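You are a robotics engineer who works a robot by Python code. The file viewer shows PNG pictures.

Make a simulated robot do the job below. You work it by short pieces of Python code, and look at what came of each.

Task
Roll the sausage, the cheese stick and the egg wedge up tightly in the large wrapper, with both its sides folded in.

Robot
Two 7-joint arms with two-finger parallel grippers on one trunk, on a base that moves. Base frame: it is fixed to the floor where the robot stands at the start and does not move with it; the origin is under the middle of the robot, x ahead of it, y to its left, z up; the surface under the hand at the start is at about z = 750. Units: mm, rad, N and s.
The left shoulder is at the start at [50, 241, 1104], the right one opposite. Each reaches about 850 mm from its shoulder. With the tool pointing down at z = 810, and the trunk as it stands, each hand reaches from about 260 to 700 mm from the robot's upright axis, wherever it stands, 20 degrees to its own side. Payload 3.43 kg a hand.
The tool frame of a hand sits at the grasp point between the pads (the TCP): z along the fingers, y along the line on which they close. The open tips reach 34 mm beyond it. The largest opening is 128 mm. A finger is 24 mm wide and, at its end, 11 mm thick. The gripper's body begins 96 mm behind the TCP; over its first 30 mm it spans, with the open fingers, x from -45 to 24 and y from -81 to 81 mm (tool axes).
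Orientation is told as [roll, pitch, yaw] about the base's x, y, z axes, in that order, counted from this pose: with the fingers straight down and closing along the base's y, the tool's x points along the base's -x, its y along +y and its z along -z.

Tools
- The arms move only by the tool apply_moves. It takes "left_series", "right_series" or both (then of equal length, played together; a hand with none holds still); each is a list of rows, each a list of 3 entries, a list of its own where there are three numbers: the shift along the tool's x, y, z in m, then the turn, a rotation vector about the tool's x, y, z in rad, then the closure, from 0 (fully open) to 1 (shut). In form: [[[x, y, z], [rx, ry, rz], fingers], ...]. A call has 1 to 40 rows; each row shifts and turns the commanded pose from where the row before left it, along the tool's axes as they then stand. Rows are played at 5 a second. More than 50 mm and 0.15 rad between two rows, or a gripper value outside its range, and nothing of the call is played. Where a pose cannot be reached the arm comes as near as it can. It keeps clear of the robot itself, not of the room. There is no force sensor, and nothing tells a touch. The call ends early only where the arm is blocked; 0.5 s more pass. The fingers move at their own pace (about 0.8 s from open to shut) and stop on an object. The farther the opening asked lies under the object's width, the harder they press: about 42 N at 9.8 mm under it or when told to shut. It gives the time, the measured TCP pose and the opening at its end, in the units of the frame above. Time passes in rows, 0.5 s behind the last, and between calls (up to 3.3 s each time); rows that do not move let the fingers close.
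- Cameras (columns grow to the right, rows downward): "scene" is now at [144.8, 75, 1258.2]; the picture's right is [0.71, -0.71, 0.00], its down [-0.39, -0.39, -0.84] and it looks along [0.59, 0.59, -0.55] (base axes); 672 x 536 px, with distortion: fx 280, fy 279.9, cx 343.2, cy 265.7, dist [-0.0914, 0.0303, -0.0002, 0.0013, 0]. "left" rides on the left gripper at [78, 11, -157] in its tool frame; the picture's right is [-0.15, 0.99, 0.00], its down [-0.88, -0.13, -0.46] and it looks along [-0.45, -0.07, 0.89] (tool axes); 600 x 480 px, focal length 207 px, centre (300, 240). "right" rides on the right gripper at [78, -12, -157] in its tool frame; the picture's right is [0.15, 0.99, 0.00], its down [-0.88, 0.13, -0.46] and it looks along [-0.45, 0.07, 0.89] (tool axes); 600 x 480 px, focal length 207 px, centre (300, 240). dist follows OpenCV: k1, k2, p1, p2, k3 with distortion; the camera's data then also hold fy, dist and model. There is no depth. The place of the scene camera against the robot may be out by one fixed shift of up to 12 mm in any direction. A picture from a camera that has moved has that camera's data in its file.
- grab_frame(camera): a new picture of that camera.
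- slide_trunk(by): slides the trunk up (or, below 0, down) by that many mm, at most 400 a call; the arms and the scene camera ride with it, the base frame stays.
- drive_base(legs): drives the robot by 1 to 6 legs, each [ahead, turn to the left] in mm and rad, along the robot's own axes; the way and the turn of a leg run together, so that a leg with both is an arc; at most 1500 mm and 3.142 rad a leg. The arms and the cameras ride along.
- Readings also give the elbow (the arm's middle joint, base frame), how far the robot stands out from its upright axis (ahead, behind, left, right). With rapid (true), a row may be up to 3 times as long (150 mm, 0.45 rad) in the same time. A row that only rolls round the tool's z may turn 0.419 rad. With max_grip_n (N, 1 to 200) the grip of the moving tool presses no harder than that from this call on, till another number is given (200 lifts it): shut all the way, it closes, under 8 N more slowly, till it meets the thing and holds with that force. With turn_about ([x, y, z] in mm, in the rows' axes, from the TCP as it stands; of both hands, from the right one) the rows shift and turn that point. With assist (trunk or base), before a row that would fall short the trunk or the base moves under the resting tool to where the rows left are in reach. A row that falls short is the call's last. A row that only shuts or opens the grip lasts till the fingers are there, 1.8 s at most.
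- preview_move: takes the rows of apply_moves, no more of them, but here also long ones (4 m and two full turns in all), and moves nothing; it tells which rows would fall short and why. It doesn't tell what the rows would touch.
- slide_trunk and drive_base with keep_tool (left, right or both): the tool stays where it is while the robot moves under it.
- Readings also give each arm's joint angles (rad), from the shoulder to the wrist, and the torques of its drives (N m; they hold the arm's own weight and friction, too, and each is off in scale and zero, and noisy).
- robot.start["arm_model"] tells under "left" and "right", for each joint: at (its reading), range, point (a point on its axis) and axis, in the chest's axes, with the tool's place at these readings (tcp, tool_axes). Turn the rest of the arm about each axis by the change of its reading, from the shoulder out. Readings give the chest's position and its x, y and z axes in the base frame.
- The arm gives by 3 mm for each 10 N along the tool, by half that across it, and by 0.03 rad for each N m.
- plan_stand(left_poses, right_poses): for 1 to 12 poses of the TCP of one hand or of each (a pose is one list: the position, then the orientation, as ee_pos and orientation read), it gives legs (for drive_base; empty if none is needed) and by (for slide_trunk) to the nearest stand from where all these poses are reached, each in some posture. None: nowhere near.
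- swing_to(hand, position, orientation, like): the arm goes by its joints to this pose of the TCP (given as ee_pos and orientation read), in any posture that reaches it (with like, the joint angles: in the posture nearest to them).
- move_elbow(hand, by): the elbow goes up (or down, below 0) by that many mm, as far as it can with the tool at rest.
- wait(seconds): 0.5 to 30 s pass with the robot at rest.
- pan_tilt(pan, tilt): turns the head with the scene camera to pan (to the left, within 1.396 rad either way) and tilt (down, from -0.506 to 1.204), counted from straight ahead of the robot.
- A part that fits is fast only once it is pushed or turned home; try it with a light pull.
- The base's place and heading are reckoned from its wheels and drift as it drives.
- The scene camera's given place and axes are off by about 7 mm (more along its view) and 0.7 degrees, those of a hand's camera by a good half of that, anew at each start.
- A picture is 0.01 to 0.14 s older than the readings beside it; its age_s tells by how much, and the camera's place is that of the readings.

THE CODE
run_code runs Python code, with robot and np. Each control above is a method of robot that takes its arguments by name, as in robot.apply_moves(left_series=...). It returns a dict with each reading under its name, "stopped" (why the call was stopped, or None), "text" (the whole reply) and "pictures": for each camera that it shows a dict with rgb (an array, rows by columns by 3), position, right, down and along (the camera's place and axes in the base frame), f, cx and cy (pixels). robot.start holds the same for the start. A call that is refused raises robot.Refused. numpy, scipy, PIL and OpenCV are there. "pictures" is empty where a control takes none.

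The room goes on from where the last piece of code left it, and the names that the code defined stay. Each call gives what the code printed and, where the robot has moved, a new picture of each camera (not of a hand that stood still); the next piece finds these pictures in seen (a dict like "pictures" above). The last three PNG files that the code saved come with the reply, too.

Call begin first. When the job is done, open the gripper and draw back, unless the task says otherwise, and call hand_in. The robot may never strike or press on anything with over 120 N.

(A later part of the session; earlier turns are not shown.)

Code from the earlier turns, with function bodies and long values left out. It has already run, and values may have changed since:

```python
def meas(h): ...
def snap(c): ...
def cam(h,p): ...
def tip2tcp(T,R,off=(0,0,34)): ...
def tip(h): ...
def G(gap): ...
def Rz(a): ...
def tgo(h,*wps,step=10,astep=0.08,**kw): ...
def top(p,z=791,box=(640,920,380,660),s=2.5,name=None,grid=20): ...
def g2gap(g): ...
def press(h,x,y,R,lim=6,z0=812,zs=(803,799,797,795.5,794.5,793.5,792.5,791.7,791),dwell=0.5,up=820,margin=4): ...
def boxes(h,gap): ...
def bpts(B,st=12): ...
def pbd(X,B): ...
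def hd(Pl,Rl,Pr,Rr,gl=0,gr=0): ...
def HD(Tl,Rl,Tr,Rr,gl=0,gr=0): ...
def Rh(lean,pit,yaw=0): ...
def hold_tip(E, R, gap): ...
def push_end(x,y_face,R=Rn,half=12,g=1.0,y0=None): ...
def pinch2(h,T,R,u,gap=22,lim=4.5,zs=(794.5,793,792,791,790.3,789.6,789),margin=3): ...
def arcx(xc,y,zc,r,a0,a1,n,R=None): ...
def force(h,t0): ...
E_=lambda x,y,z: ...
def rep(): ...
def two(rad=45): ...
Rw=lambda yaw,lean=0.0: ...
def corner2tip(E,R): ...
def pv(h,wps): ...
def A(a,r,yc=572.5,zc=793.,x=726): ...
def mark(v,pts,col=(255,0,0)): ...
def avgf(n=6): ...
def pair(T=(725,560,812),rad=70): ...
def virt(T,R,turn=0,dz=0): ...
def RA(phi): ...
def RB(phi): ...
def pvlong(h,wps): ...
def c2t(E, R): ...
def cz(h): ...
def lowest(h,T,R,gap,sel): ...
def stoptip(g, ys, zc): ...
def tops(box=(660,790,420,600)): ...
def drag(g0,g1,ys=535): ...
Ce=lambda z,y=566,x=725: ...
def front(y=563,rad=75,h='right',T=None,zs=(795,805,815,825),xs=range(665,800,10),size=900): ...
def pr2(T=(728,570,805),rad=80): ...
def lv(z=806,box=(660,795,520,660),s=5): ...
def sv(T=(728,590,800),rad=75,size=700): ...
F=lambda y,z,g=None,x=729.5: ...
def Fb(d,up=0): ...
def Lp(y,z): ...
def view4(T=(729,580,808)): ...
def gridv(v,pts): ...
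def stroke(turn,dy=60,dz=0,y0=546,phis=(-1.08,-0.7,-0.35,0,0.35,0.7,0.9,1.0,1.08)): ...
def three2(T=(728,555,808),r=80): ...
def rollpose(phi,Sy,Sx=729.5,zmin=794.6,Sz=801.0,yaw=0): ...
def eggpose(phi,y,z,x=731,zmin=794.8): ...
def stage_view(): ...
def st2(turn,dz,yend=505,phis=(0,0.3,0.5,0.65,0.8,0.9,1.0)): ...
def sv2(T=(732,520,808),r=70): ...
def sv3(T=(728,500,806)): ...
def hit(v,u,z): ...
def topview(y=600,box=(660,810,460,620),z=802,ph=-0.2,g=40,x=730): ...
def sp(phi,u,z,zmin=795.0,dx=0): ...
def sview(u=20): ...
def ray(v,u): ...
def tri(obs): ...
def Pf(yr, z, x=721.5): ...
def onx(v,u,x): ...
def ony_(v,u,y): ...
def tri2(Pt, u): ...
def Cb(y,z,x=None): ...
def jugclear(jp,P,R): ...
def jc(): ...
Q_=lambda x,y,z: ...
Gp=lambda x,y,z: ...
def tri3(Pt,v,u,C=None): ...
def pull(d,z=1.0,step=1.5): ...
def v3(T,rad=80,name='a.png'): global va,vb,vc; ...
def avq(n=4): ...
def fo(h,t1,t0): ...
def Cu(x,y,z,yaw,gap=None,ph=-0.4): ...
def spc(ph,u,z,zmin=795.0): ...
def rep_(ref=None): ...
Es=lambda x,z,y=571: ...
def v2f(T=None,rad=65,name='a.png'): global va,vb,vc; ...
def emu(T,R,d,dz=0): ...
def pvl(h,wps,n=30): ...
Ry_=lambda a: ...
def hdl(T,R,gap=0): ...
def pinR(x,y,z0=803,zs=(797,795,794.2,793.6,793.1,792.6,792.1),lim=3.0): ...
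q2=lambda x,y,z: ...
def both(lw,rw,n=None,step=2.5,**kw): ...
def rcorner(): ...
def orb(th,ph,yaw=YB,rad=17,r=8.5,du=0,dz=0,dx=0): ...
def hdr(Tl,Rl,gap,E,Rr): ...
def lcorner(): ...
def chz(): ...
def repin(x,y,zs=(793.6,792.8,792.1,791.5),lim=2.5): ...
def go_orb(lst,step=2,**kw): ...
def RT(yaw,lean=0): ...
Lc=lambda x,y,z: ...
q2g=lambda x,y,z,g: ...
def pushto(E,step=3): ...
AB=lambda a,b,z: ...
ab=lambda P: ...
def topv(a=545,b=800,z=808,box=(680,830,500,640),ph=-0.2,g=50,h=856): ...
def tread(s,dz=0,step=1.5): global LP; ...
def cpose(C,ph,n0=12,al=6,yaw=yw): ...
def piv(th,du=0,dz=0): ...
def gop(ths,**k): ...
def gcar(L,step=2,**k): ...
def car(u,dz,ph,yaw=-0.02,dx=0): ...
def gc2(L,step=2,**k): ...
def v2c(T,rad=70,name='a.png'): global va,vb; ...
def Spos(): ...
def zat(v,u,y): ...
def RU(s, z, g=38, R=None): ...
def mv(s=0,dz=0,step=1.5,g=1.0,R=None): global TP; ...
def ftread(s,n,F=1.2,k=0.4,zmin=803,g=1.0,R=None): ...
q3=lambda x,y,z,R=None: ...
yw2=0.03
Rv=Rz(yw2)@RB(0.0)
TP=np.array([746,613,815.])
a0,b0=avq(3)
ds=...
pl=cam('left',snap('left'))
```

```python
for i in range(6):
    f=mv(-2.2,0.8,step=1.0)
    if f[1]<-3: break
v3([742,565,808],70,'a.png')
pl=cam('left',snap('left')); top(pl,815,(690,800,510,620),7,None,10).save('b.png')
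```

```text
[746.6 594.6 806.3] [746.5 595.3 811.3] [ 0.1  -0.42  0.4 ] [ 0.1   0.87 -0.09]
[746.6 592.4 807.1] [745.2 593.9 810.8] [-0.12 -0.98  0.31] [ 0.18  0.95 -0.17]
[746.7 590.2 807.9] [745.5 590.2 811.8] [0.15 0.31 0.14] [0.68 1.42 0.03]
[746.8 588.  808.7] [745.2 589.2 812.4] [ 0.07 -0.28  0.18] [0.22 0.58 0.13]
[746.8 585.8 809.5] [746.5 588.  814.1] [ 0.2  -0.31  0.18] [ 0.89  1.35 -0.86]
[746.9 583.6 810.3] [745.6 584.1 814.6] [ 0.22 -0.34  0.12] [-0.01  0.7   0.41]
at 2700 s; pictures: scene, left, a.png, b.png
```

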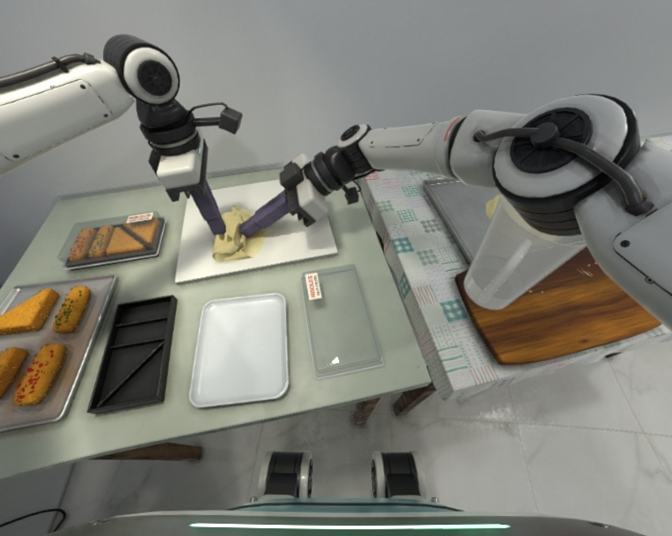

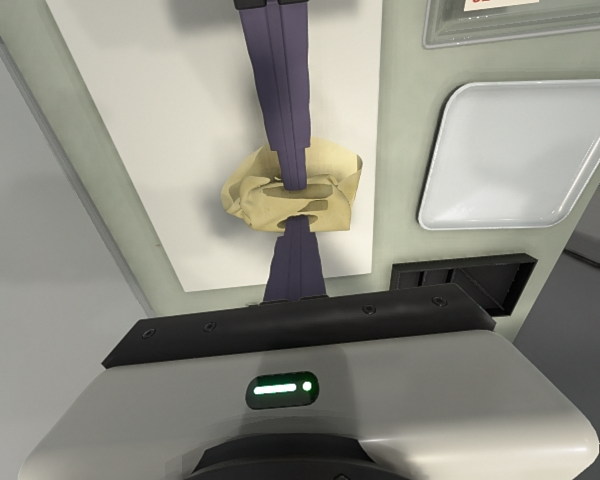

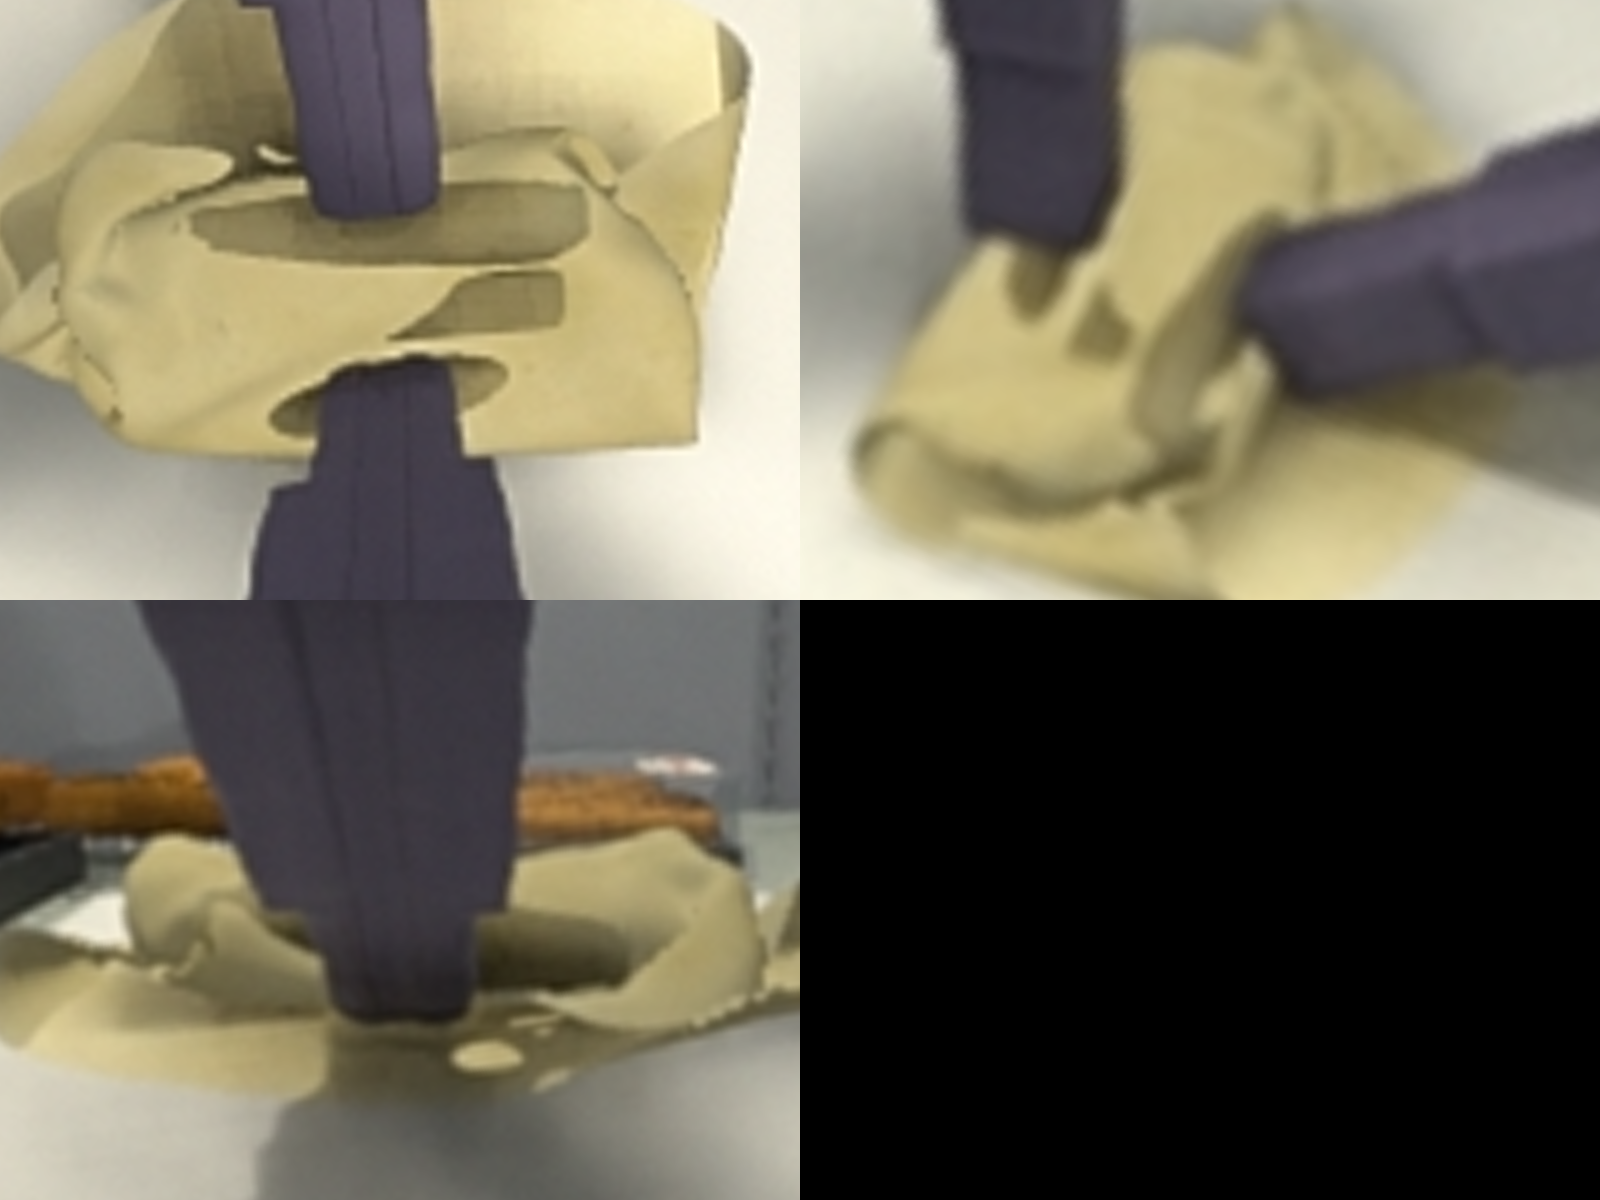

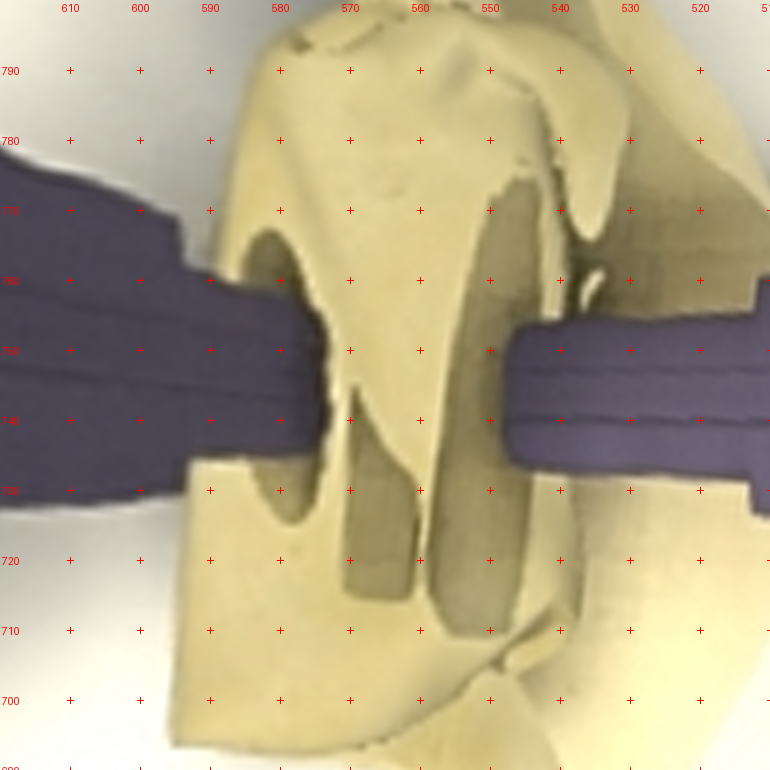

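```python
mv(4,4,step=2); mv(26,2,step=4); mv(0,-18,step=4)
a0,b0=avq(3)
for i in range(10):
    f=mv(0,-2.5 if i<2 else -1.0,step=1.5)
    if f[2]<-1.0: break
zt=TP[2]
mv(0,1.3)
v3([742,575,803],70,'a.png')
```

```text
[746.8 587.6 814.3] [746.  588.3 819.2] [ 0.13 -0.45 -0.  ] [ 0.11  0.71 -0.2 ]
[746.  613.6 816.3] [745.  615.1 820.9] [ 0.3  -0.51  0.18] [0.71 0.99 0.07]
[746.  613.6 798.3] [745.1 614.3 803. ] [-0.11  0.09 -0.05] [ 0.22  0.93 -0.31]
[746.  613.6 795.8] [745.2 613.6 800.7] [-0.15  0.1   0.06] [-0.2  -0.23 -0.07]
[746.  613.6 793.3] [745.4 615.6 797.7] [-0.11 -0.46 -0.03] [-0.5   0.57  0.05]
[746.  613.6 792.3] [744.6 614.9 797.6] [ 0.04  0.03 -0.11] [-0.34 -0.15  0.31]
[746.  613.6 791.3] [744.6 614.3 796. ] [-0.16  0.    0.11] [ 0.66  0.63 -0.56]
[746.  613.6 790.3] [744.5 614.4 795.8] [-0.17 -0.09 -0.02] [-0.38 -0.43  0.24]
[746.  613.6 789.3] [745.3 613.7 794.7] [-0.22  0.01  0.03] [-0.05 -0.01 -0.46]
[746.  613.6 788.3] [745.  615.2 793.8] [-0.16  0.26  0.17] [ 0.25  0.37 -0.26]
[746.  613.6 787.3] [744.4 615.8 792.8] [-0.34 -0.09  0.14] [-0.84 -0.56  0.62]
[746.  613.6 786.3] [744.3 615.7 792.3] [-0.63 -0.29 -1.37] [ 0.2  -0.39  0.16]
[746.  613.6 787.6] [744.1 615.6 792.4] [-0.05  0.03 -0.14] [ 0.43  1.01 -0.1 ]
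at 2717 s; pictures: scene, left, a.png
```

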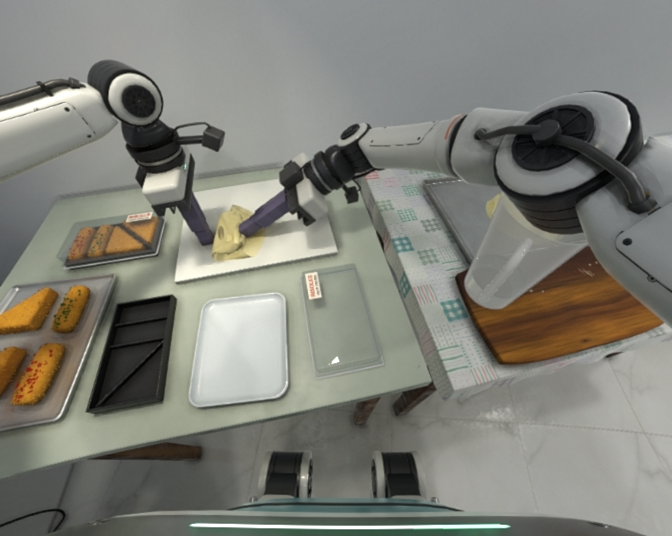

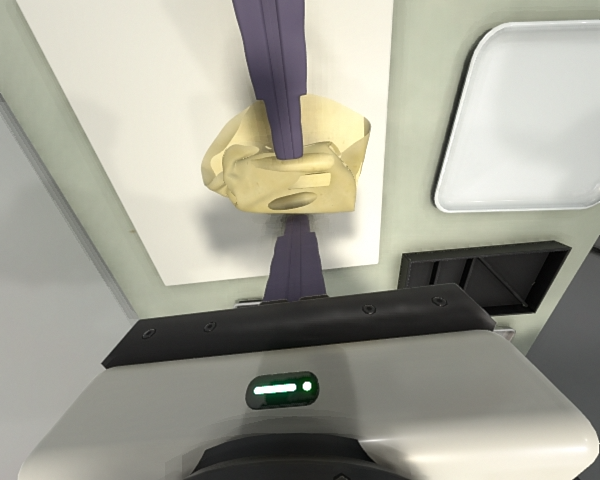

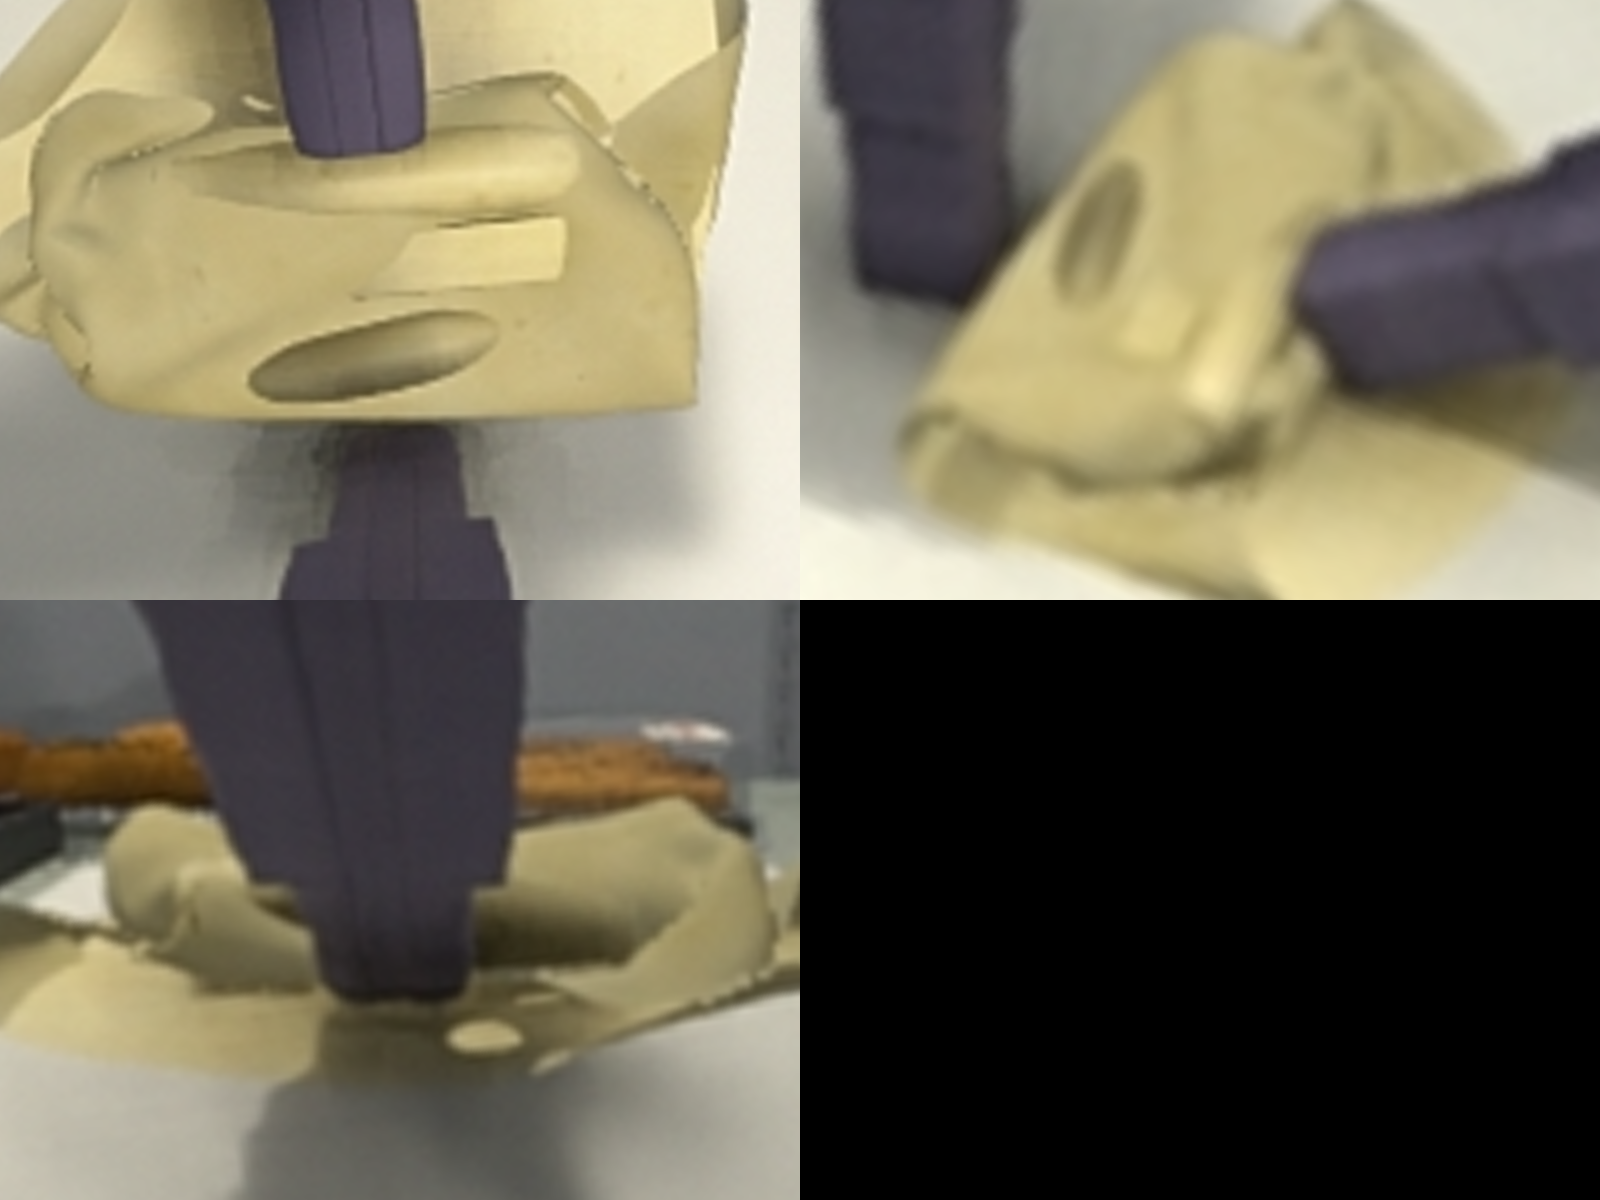

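```python
a0,b0=avq(3)
mv(-10,0.3,step=2)
for i in range(8):
    f=mv(-1.5,0,step=1.0)
    if f[1]<-3.0: break
ds=0
for i in range(8):
    f=mv(ds,2.0,step=1.0)
    ds=float(np.clip((-f[1]-3.3)*0.6,-2.0,0.5))
v3([742,570,805],70,'a.png')
```

```text
[746.3 603.6 787.9] [745.8 604.4 793.9] [-0.12  0.09  0.02] [-0.03 -0.18  0.16]
[746.3 602.1 787.9] [745.4 603.5 793.7] [ 0.01 -0.01  0.3 ] [-0.93 -1.33 -0.06]
[746.4 600.6 787.9] [744.8 601.8 793.4] [-0.01 -0.9   0.02] [ 0.02 -0.4   0.32]
[746.4 599.1 787.9] [745.5 600.9 792.7] [-0.32 -1.91 -0.28] [-0.11  0.46  0.26]
[746.5 597.6 787.9] [746.2 599.5 792.1] [-0.05 -2.47 -0.34] [-0.41  0.03  0.55]
[746.5 596.1 787.9] [745.2 598.5 793.9] [-0.38 -3.12 -0.41] [ 0.04  2.64 -0.18]
[746.5 596.1 789.9] [745.1 598.2 795.4] [-0.38 -2.48  0.05] [ 0.69  2.33 -0.06]
[746.5 595.6 791.9] [745.7 597.4 796.9] [-0.07 -2.37 -0.43] [0.2  1.54 0.39]
[746.5 595.  793.9] [746.4 597.6 799.4] [-0.48 -2.21  0.72] [ 1.19  3.28 -0.17]
[746.6 594.4 795.9] [745.6 596.8 801.7] [-0.69 -2.99  0.78] [ 0.5   2.82 -0.26]
[746.6 594.2 797.9] [745.7 596.8 802.4] [-0.49 -3.38  0.69] [ 0.87  3.21 -0.85]
[746.6 594.3 799.9] [745.6 596.1 804.3] [-0.41 -2.24  0.73] [ 0.35  2.61 -0.06]
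[746.6 593.6 801.9] [745.2 594.5 807.5] [ 0.05 -2.74  0.69] [ 1.12  3.89 -0.75]
[746.6 593.3 803.9] [744.9 594.8 809.3] [-0.31 -2.25  0.53] [-0.23  2.41  0.18]
at 2738 s; pictures: scene, left, a.png
```

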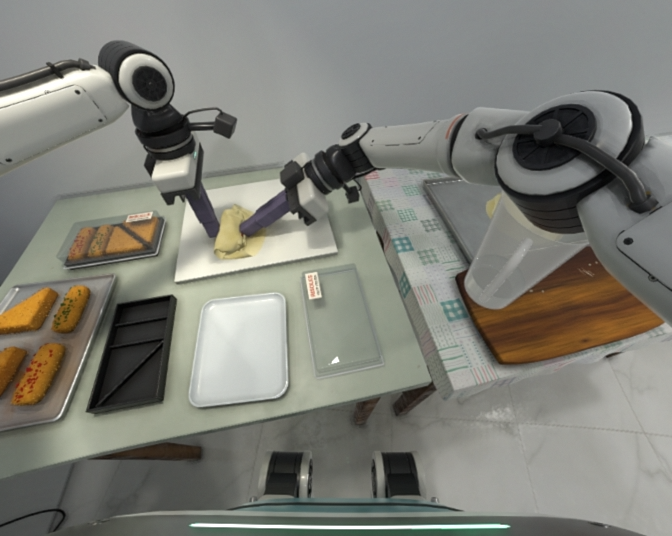

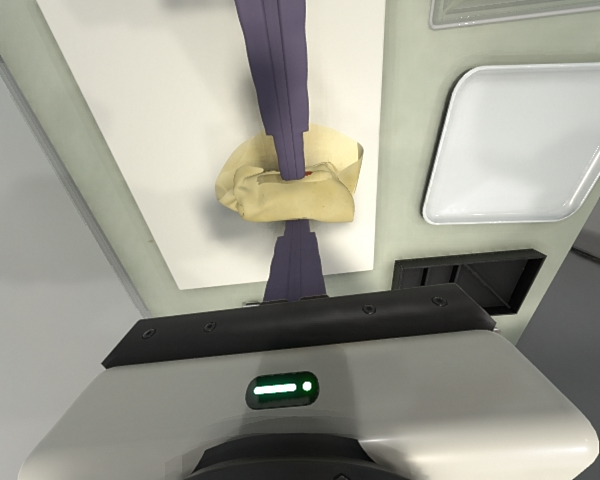

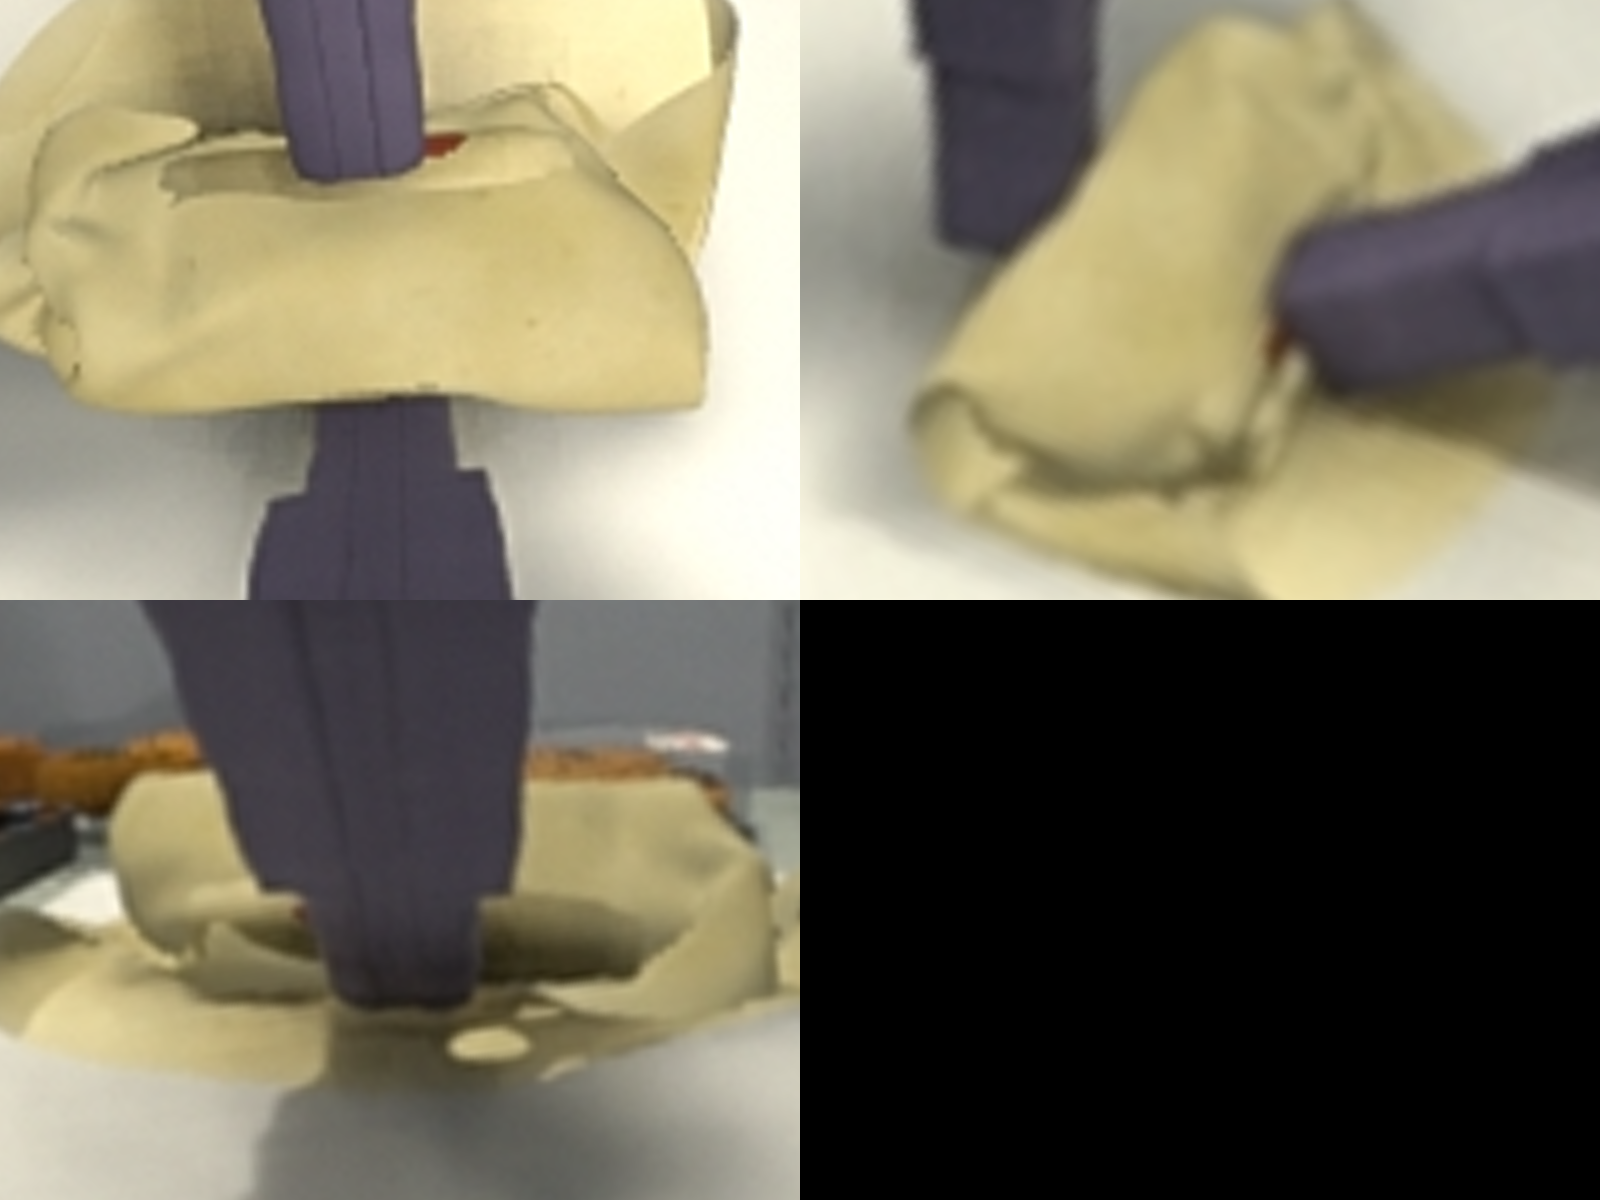

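```python
ds=-1.0
for i in range(8):
    f=mv(ds,1.3,step=1.0)
    F=np.hypot(f[1],min(f[2]-0.5,0))
    ds=float(np.clip(-0.9+(F-3.0)*0.6,-2.5,0.3))
v3([742,568,810],70,'a.png')
pl=cam('left',snap('left')); top(pl,820,(690,800,510,620),7,None,10).save('b.png')
```

```text
[746.6 592.3 805.2] [745.6 593.2 811. ] [ 0.11 -2.72  0.61] [0.12 2.56 0.44]
[746.7 591.2 806.5] [746.7 592.5 810.7] [ 0.11 -2.66  0.44] [-0.3   2.63 -0.24]
[746.7 590.1 807.8] [745.2 592.  812.9] [ 0.06 -3.    0.34] [-0.13  3.37 -0.09]
[746.7 589.2 809.1] [745.3 590.9 813.6] [-0.   -3.14  0.17] [ 0.67  4.09 -0.72]
[746.7 588.4 810.4] [746.  590.2 815.5] [-0.21 -2.65  0.45] [0.09 3.96 0.03]
[746.8 587.3 811.7] [745.9 588.7 816.6] [ 0.18 -3.34 -0.15] [-0.21  3.71 -0.4 ]
[746.8 586.6 813. ] [746.5 588.2 817.5] [-0.41 -3.05 -0.48] [ 0.17  4.01 -0.92]
[746.8 585.9 814.3] [745.2 588.7 819.7] [ 0.03 -3.49 -0.58] [-0.32  3.61 -1.25]
at 2754 s; pictures: scene, left, a.png, b.png
```

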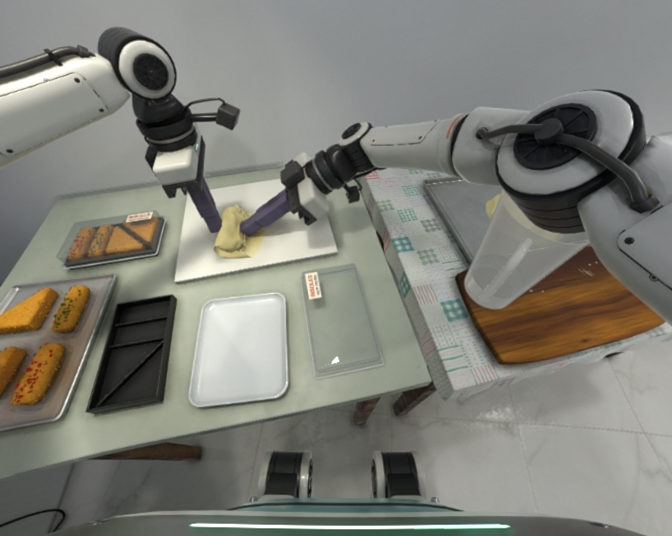

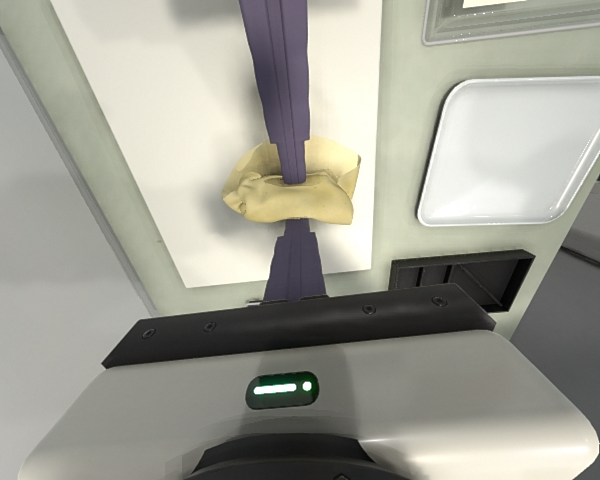

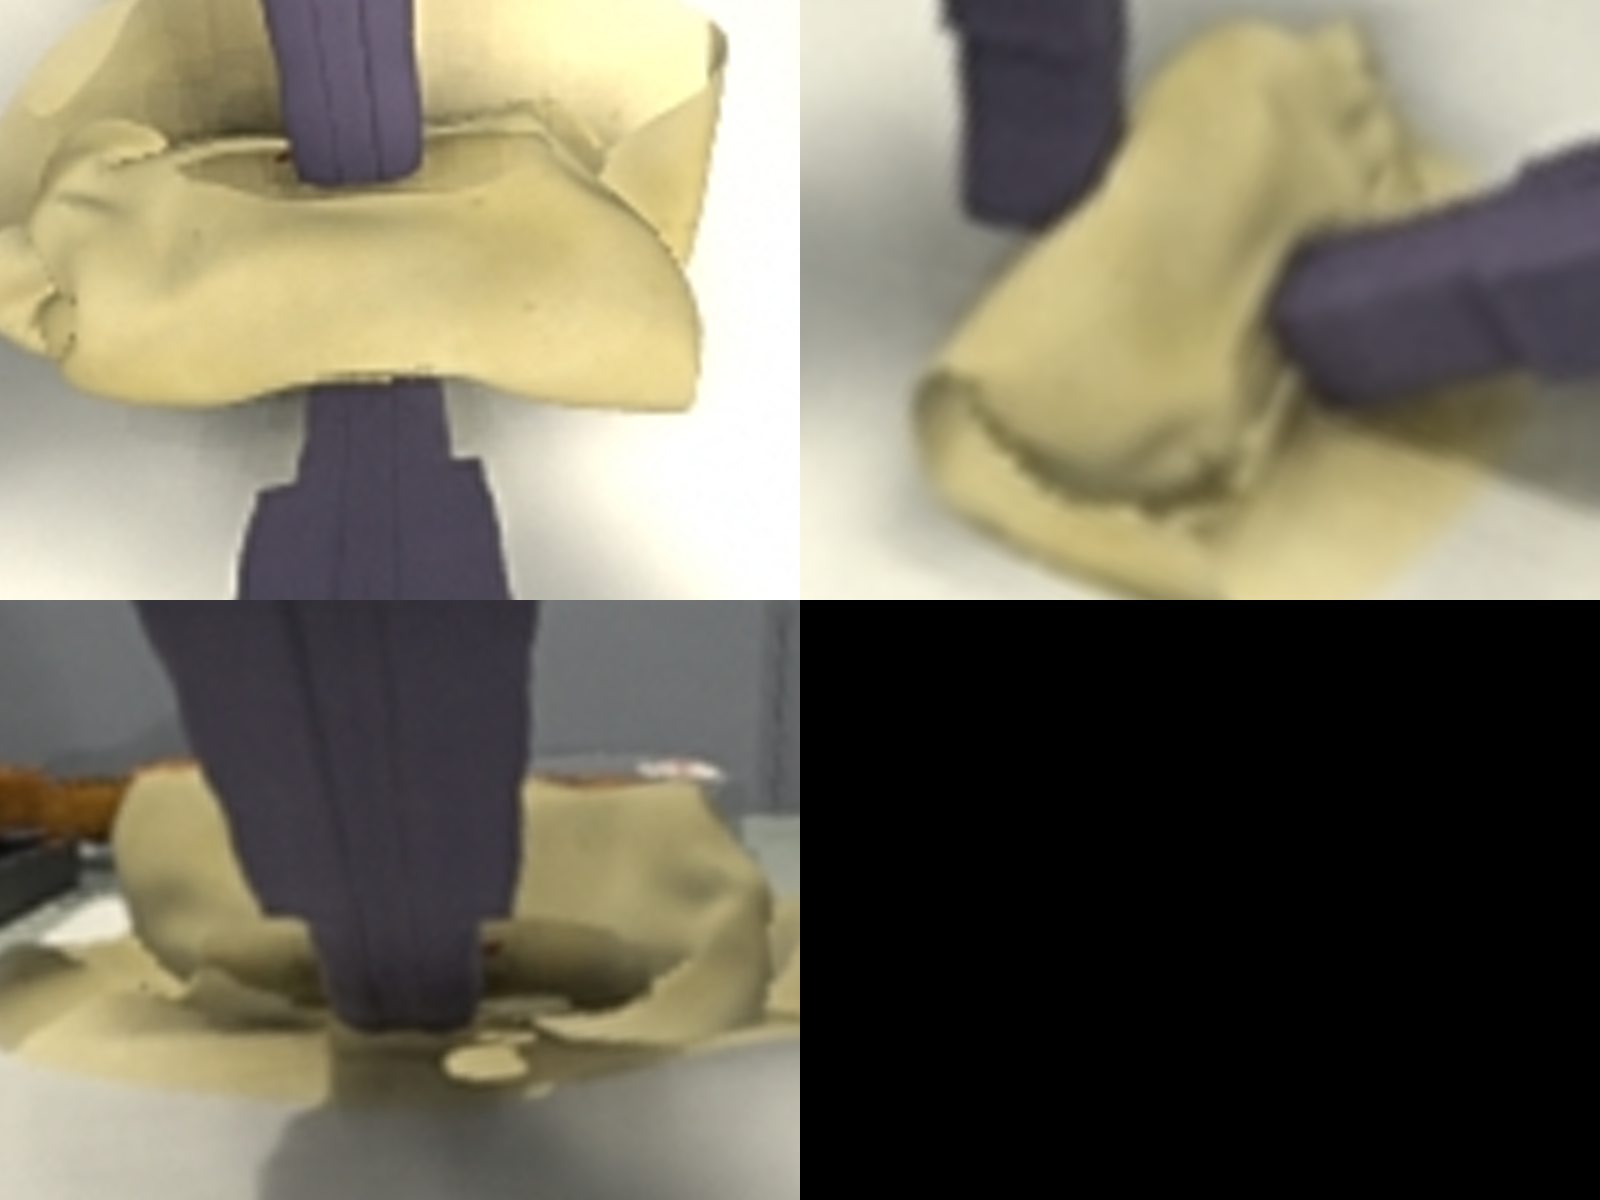

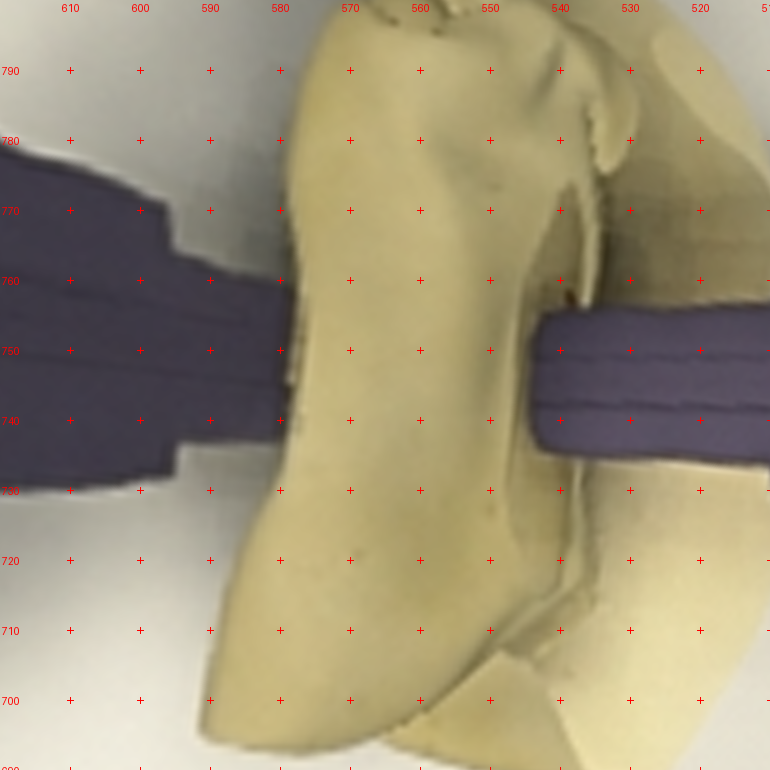

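```python
for s,dz in [(2.5,-2.6),(2.5,-2.6),(2.3,-2.6),(2.2,-2.6),(1.5,-4),(1.5,-4),(3,-3)]:
    mv(s,dz,step=1.0)
mv(10,2,step=3); mv(3,25,step=5)
print(rcorner())
pl=topv(545,815,z=805,box=(670,820,480,620))
v3([742,560,803],70,'a.png')
```

```text
[746.7 588.4 811.7] [745.  590.5 816.8] [-0.52 -2.72 -0.34] [ 0.06  4.2  -0.89]
[746.7 590.9 809.1] [744.3 591.5 814.2] [-0.43 -2.07  0.01] [ 0.35  3.35 -0.07]
[746.6 593.2 806.5] [745.8 592.9 812.2] [-0.03 -0.8   0.68] [ 0.23  1.83 -0.41]
[746.5 595.4 803.9] [744.9 596.5 809. ] [ 0.12 -0.33  0.17] [-0.53  0.02  0.51]
[746.5 596.9 799.9] [745.2 598.1 805. ] [ 0.1  -0.21  0.11] [-0.37  0.76 -0.01]
[746.4 598.4 795.9] [745.9 599.4 800.1] [-0.05 -0.07  0.39] [-0.54  0.6  -0.16]
[746.3 601.4 792.9] [747.9 602.  798.2] [ 0.   -0.04  0.42] [-0.03  0.17 -0.01]
[746.  611.4 794.9] [745.6 610.7 798.7] [ 0.21 -0.5  -0.36] [0.21 0.62 0.  ]
[746.  614.4 819.9] [745.4 613.7 826.1] [ 0.27 -0.64 -0.26] [ 0.16  0.6  -0.01]
[743.  536.  793.4]
OFF left [0.496 0.906 6.178] 0.009
[ 740.  582. 1069.]
at 2774 s; pictures: scene, left, b.png, a.png
```

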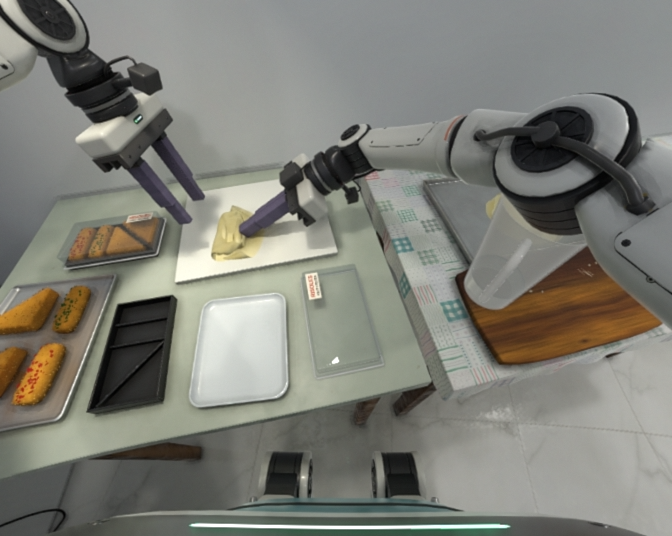

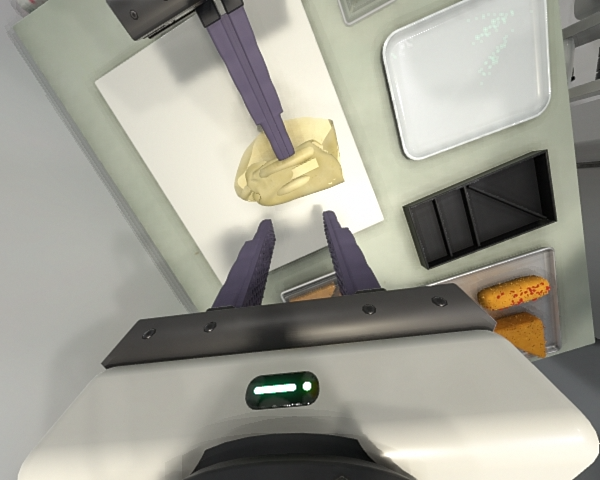

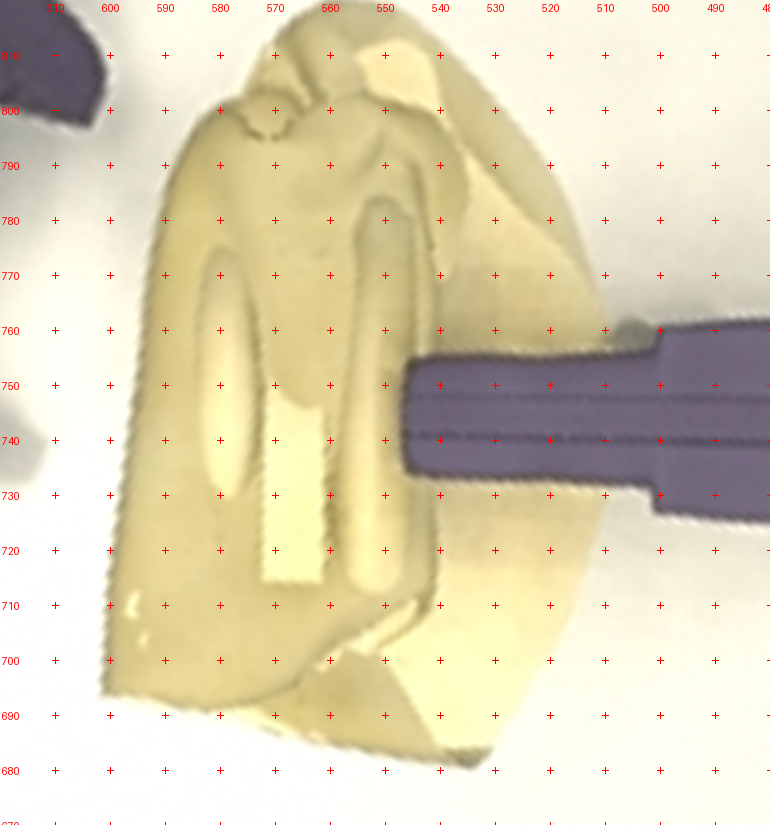

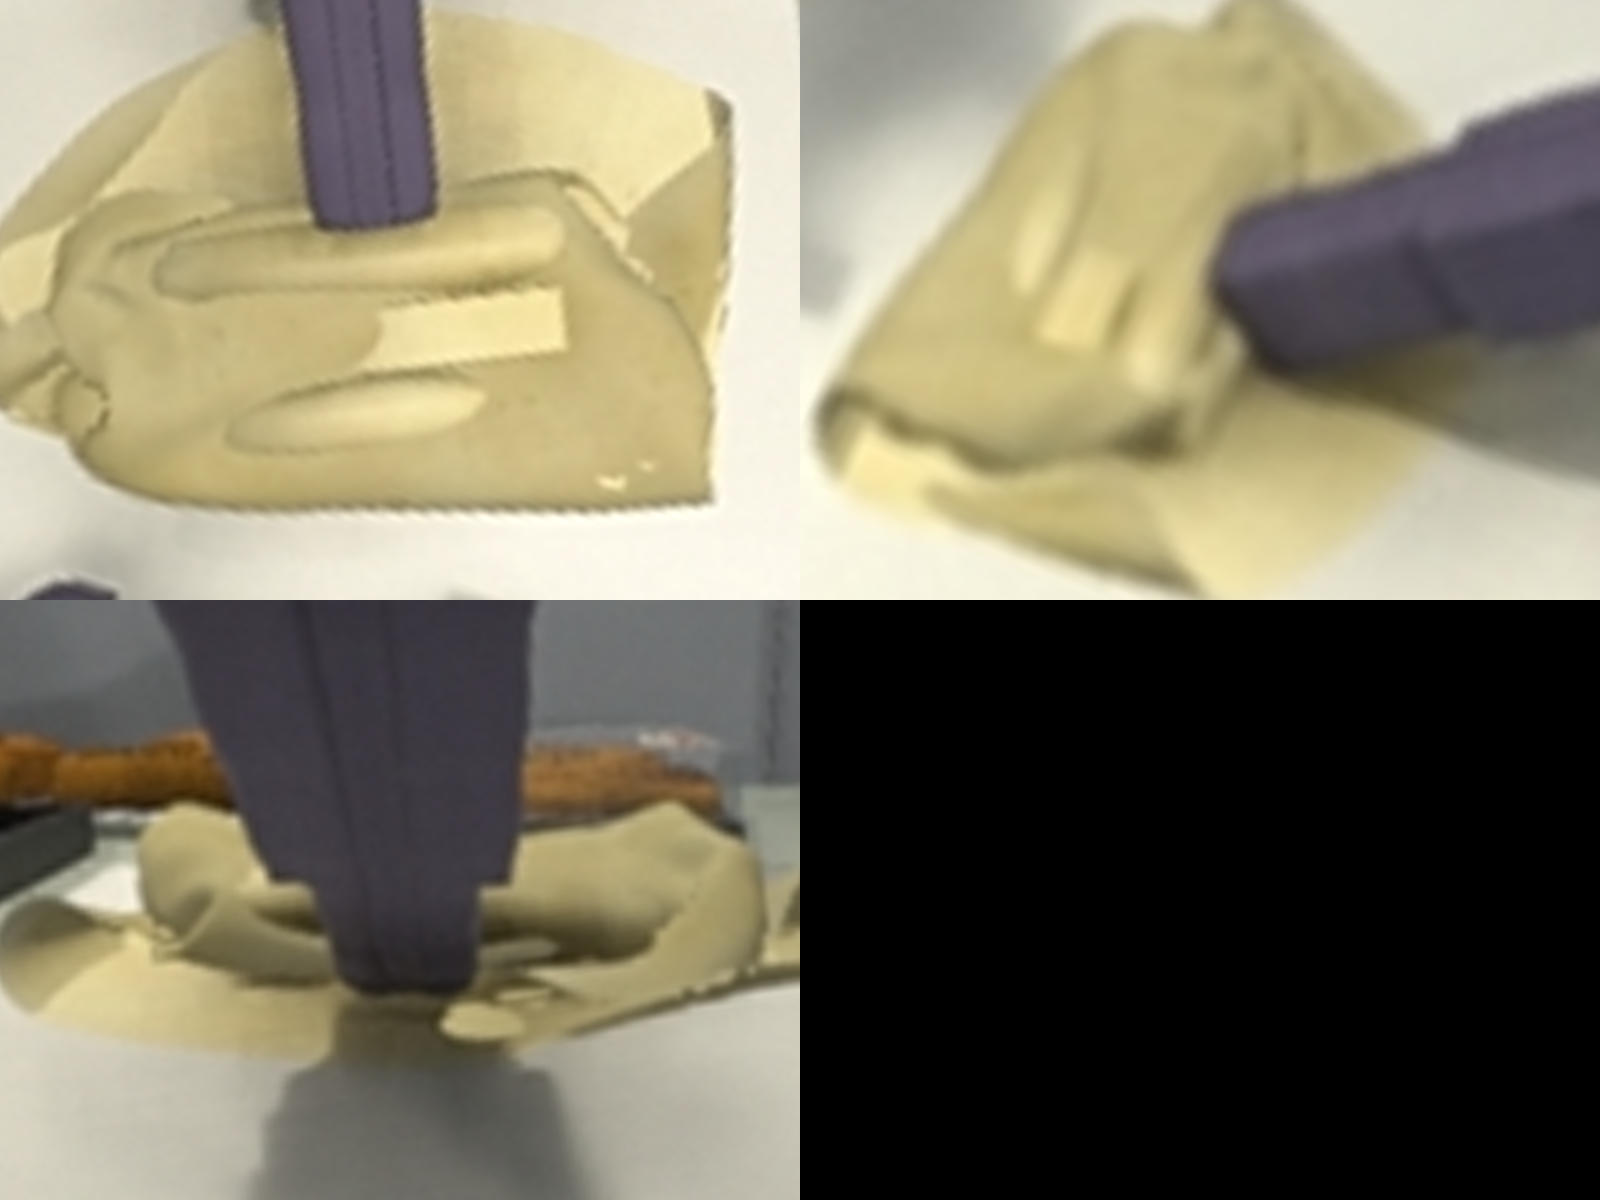

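```python
tgo('right',q3(741.5,536,799),q3(743,526,803),q3(744,514.5,802),step=3,check=False)
a0,b0=avq(3)
for z in [798,796,795,794.2,793.5,792.8]:
    tgo('right',q3(744,514.5,z),step=1.5,check=False); a1,b1=avq(2); f=fo('right',b1,b0); print(z,rcorner(),f)
    if f[2]<-3.5: break
yw2=-0.03
Rv=Rz(yw2)@RB(-0.05)
fb=np.array([-np.sin(yw2),np.cos(yw2),0.])
g44=G(42)
TP=np.array([746,525,818.])
for T in [TP+[0,10,25],TP,TP-[0,0,22]]:
    print(np.round(T,1),round(hd(tip2tcp(T,Rv),Rv,*meas('right'),42,0),1))
```

```text
798 [745.  513.4 796. ] [-0.69 -1.04  0.64]
796 [745.6 512.8 795.6] [-0.48 -0.54  0.54]
795 [744.8 513.7 793.8] [0.06 0.38 0.05]
794.2 [744.9 513.1 792.7] [-0.66 -0.49 -0.94]
793.5 [744.9 513.  792.7] [-0.09 -0.36 -2.57]
792.8 [745.  513.1 792.6] [ 0.49  0.06 -4.28]
[746. 535. 843.] 22.8
[746. 525. 818.] 6.6
[746. 525. 796.] 5.7
at 2787 s; pictures: scene, right
```

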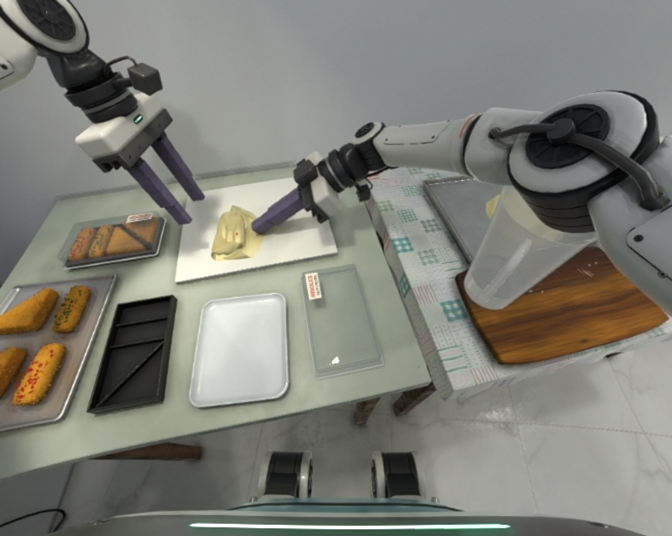

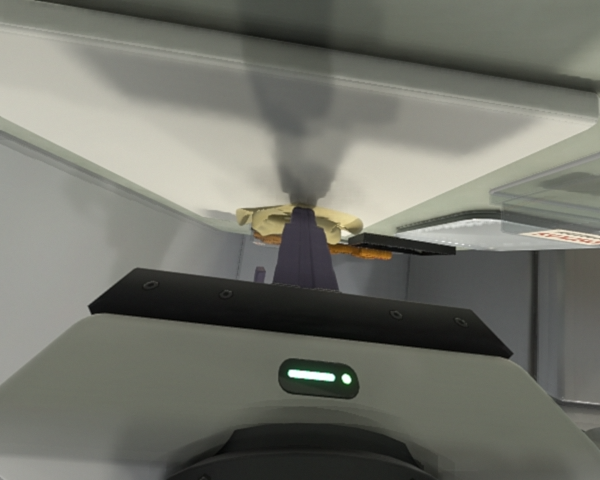

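```python
tgo('left',(TP+[0,14,25],Rv,g44),(TP+[0,2,6],Rv,g44),(TP,Rv,g44),step=8,check=False,tol=9)
a0,b0=avq(3)
print(tip('left'))
pl=cam('left',snap('left')); top(pl,803,(670,820,480,620),5.5,None,10).save('b.png')
mv(0,-14,step=4,g=g44)
dz=798.0-tip('left')[2]
mv(0,dz,step=2,g=g44)
v3([745,540,803],70,'a.png')
```

```text
[744.984 525.839 824.236]
[746. 525. 804.] [745.  524.9 811. ] [-0.06  0.29  0.19] [-0.29 -0.06  0.06]
[746. 525. 791.] [744.4 526.  797.4] [-0.4   0.09 -0.01] [-0.22  0.35 -0.22]
at 2796 s; pictures: scene, left, b.png, a.png
```

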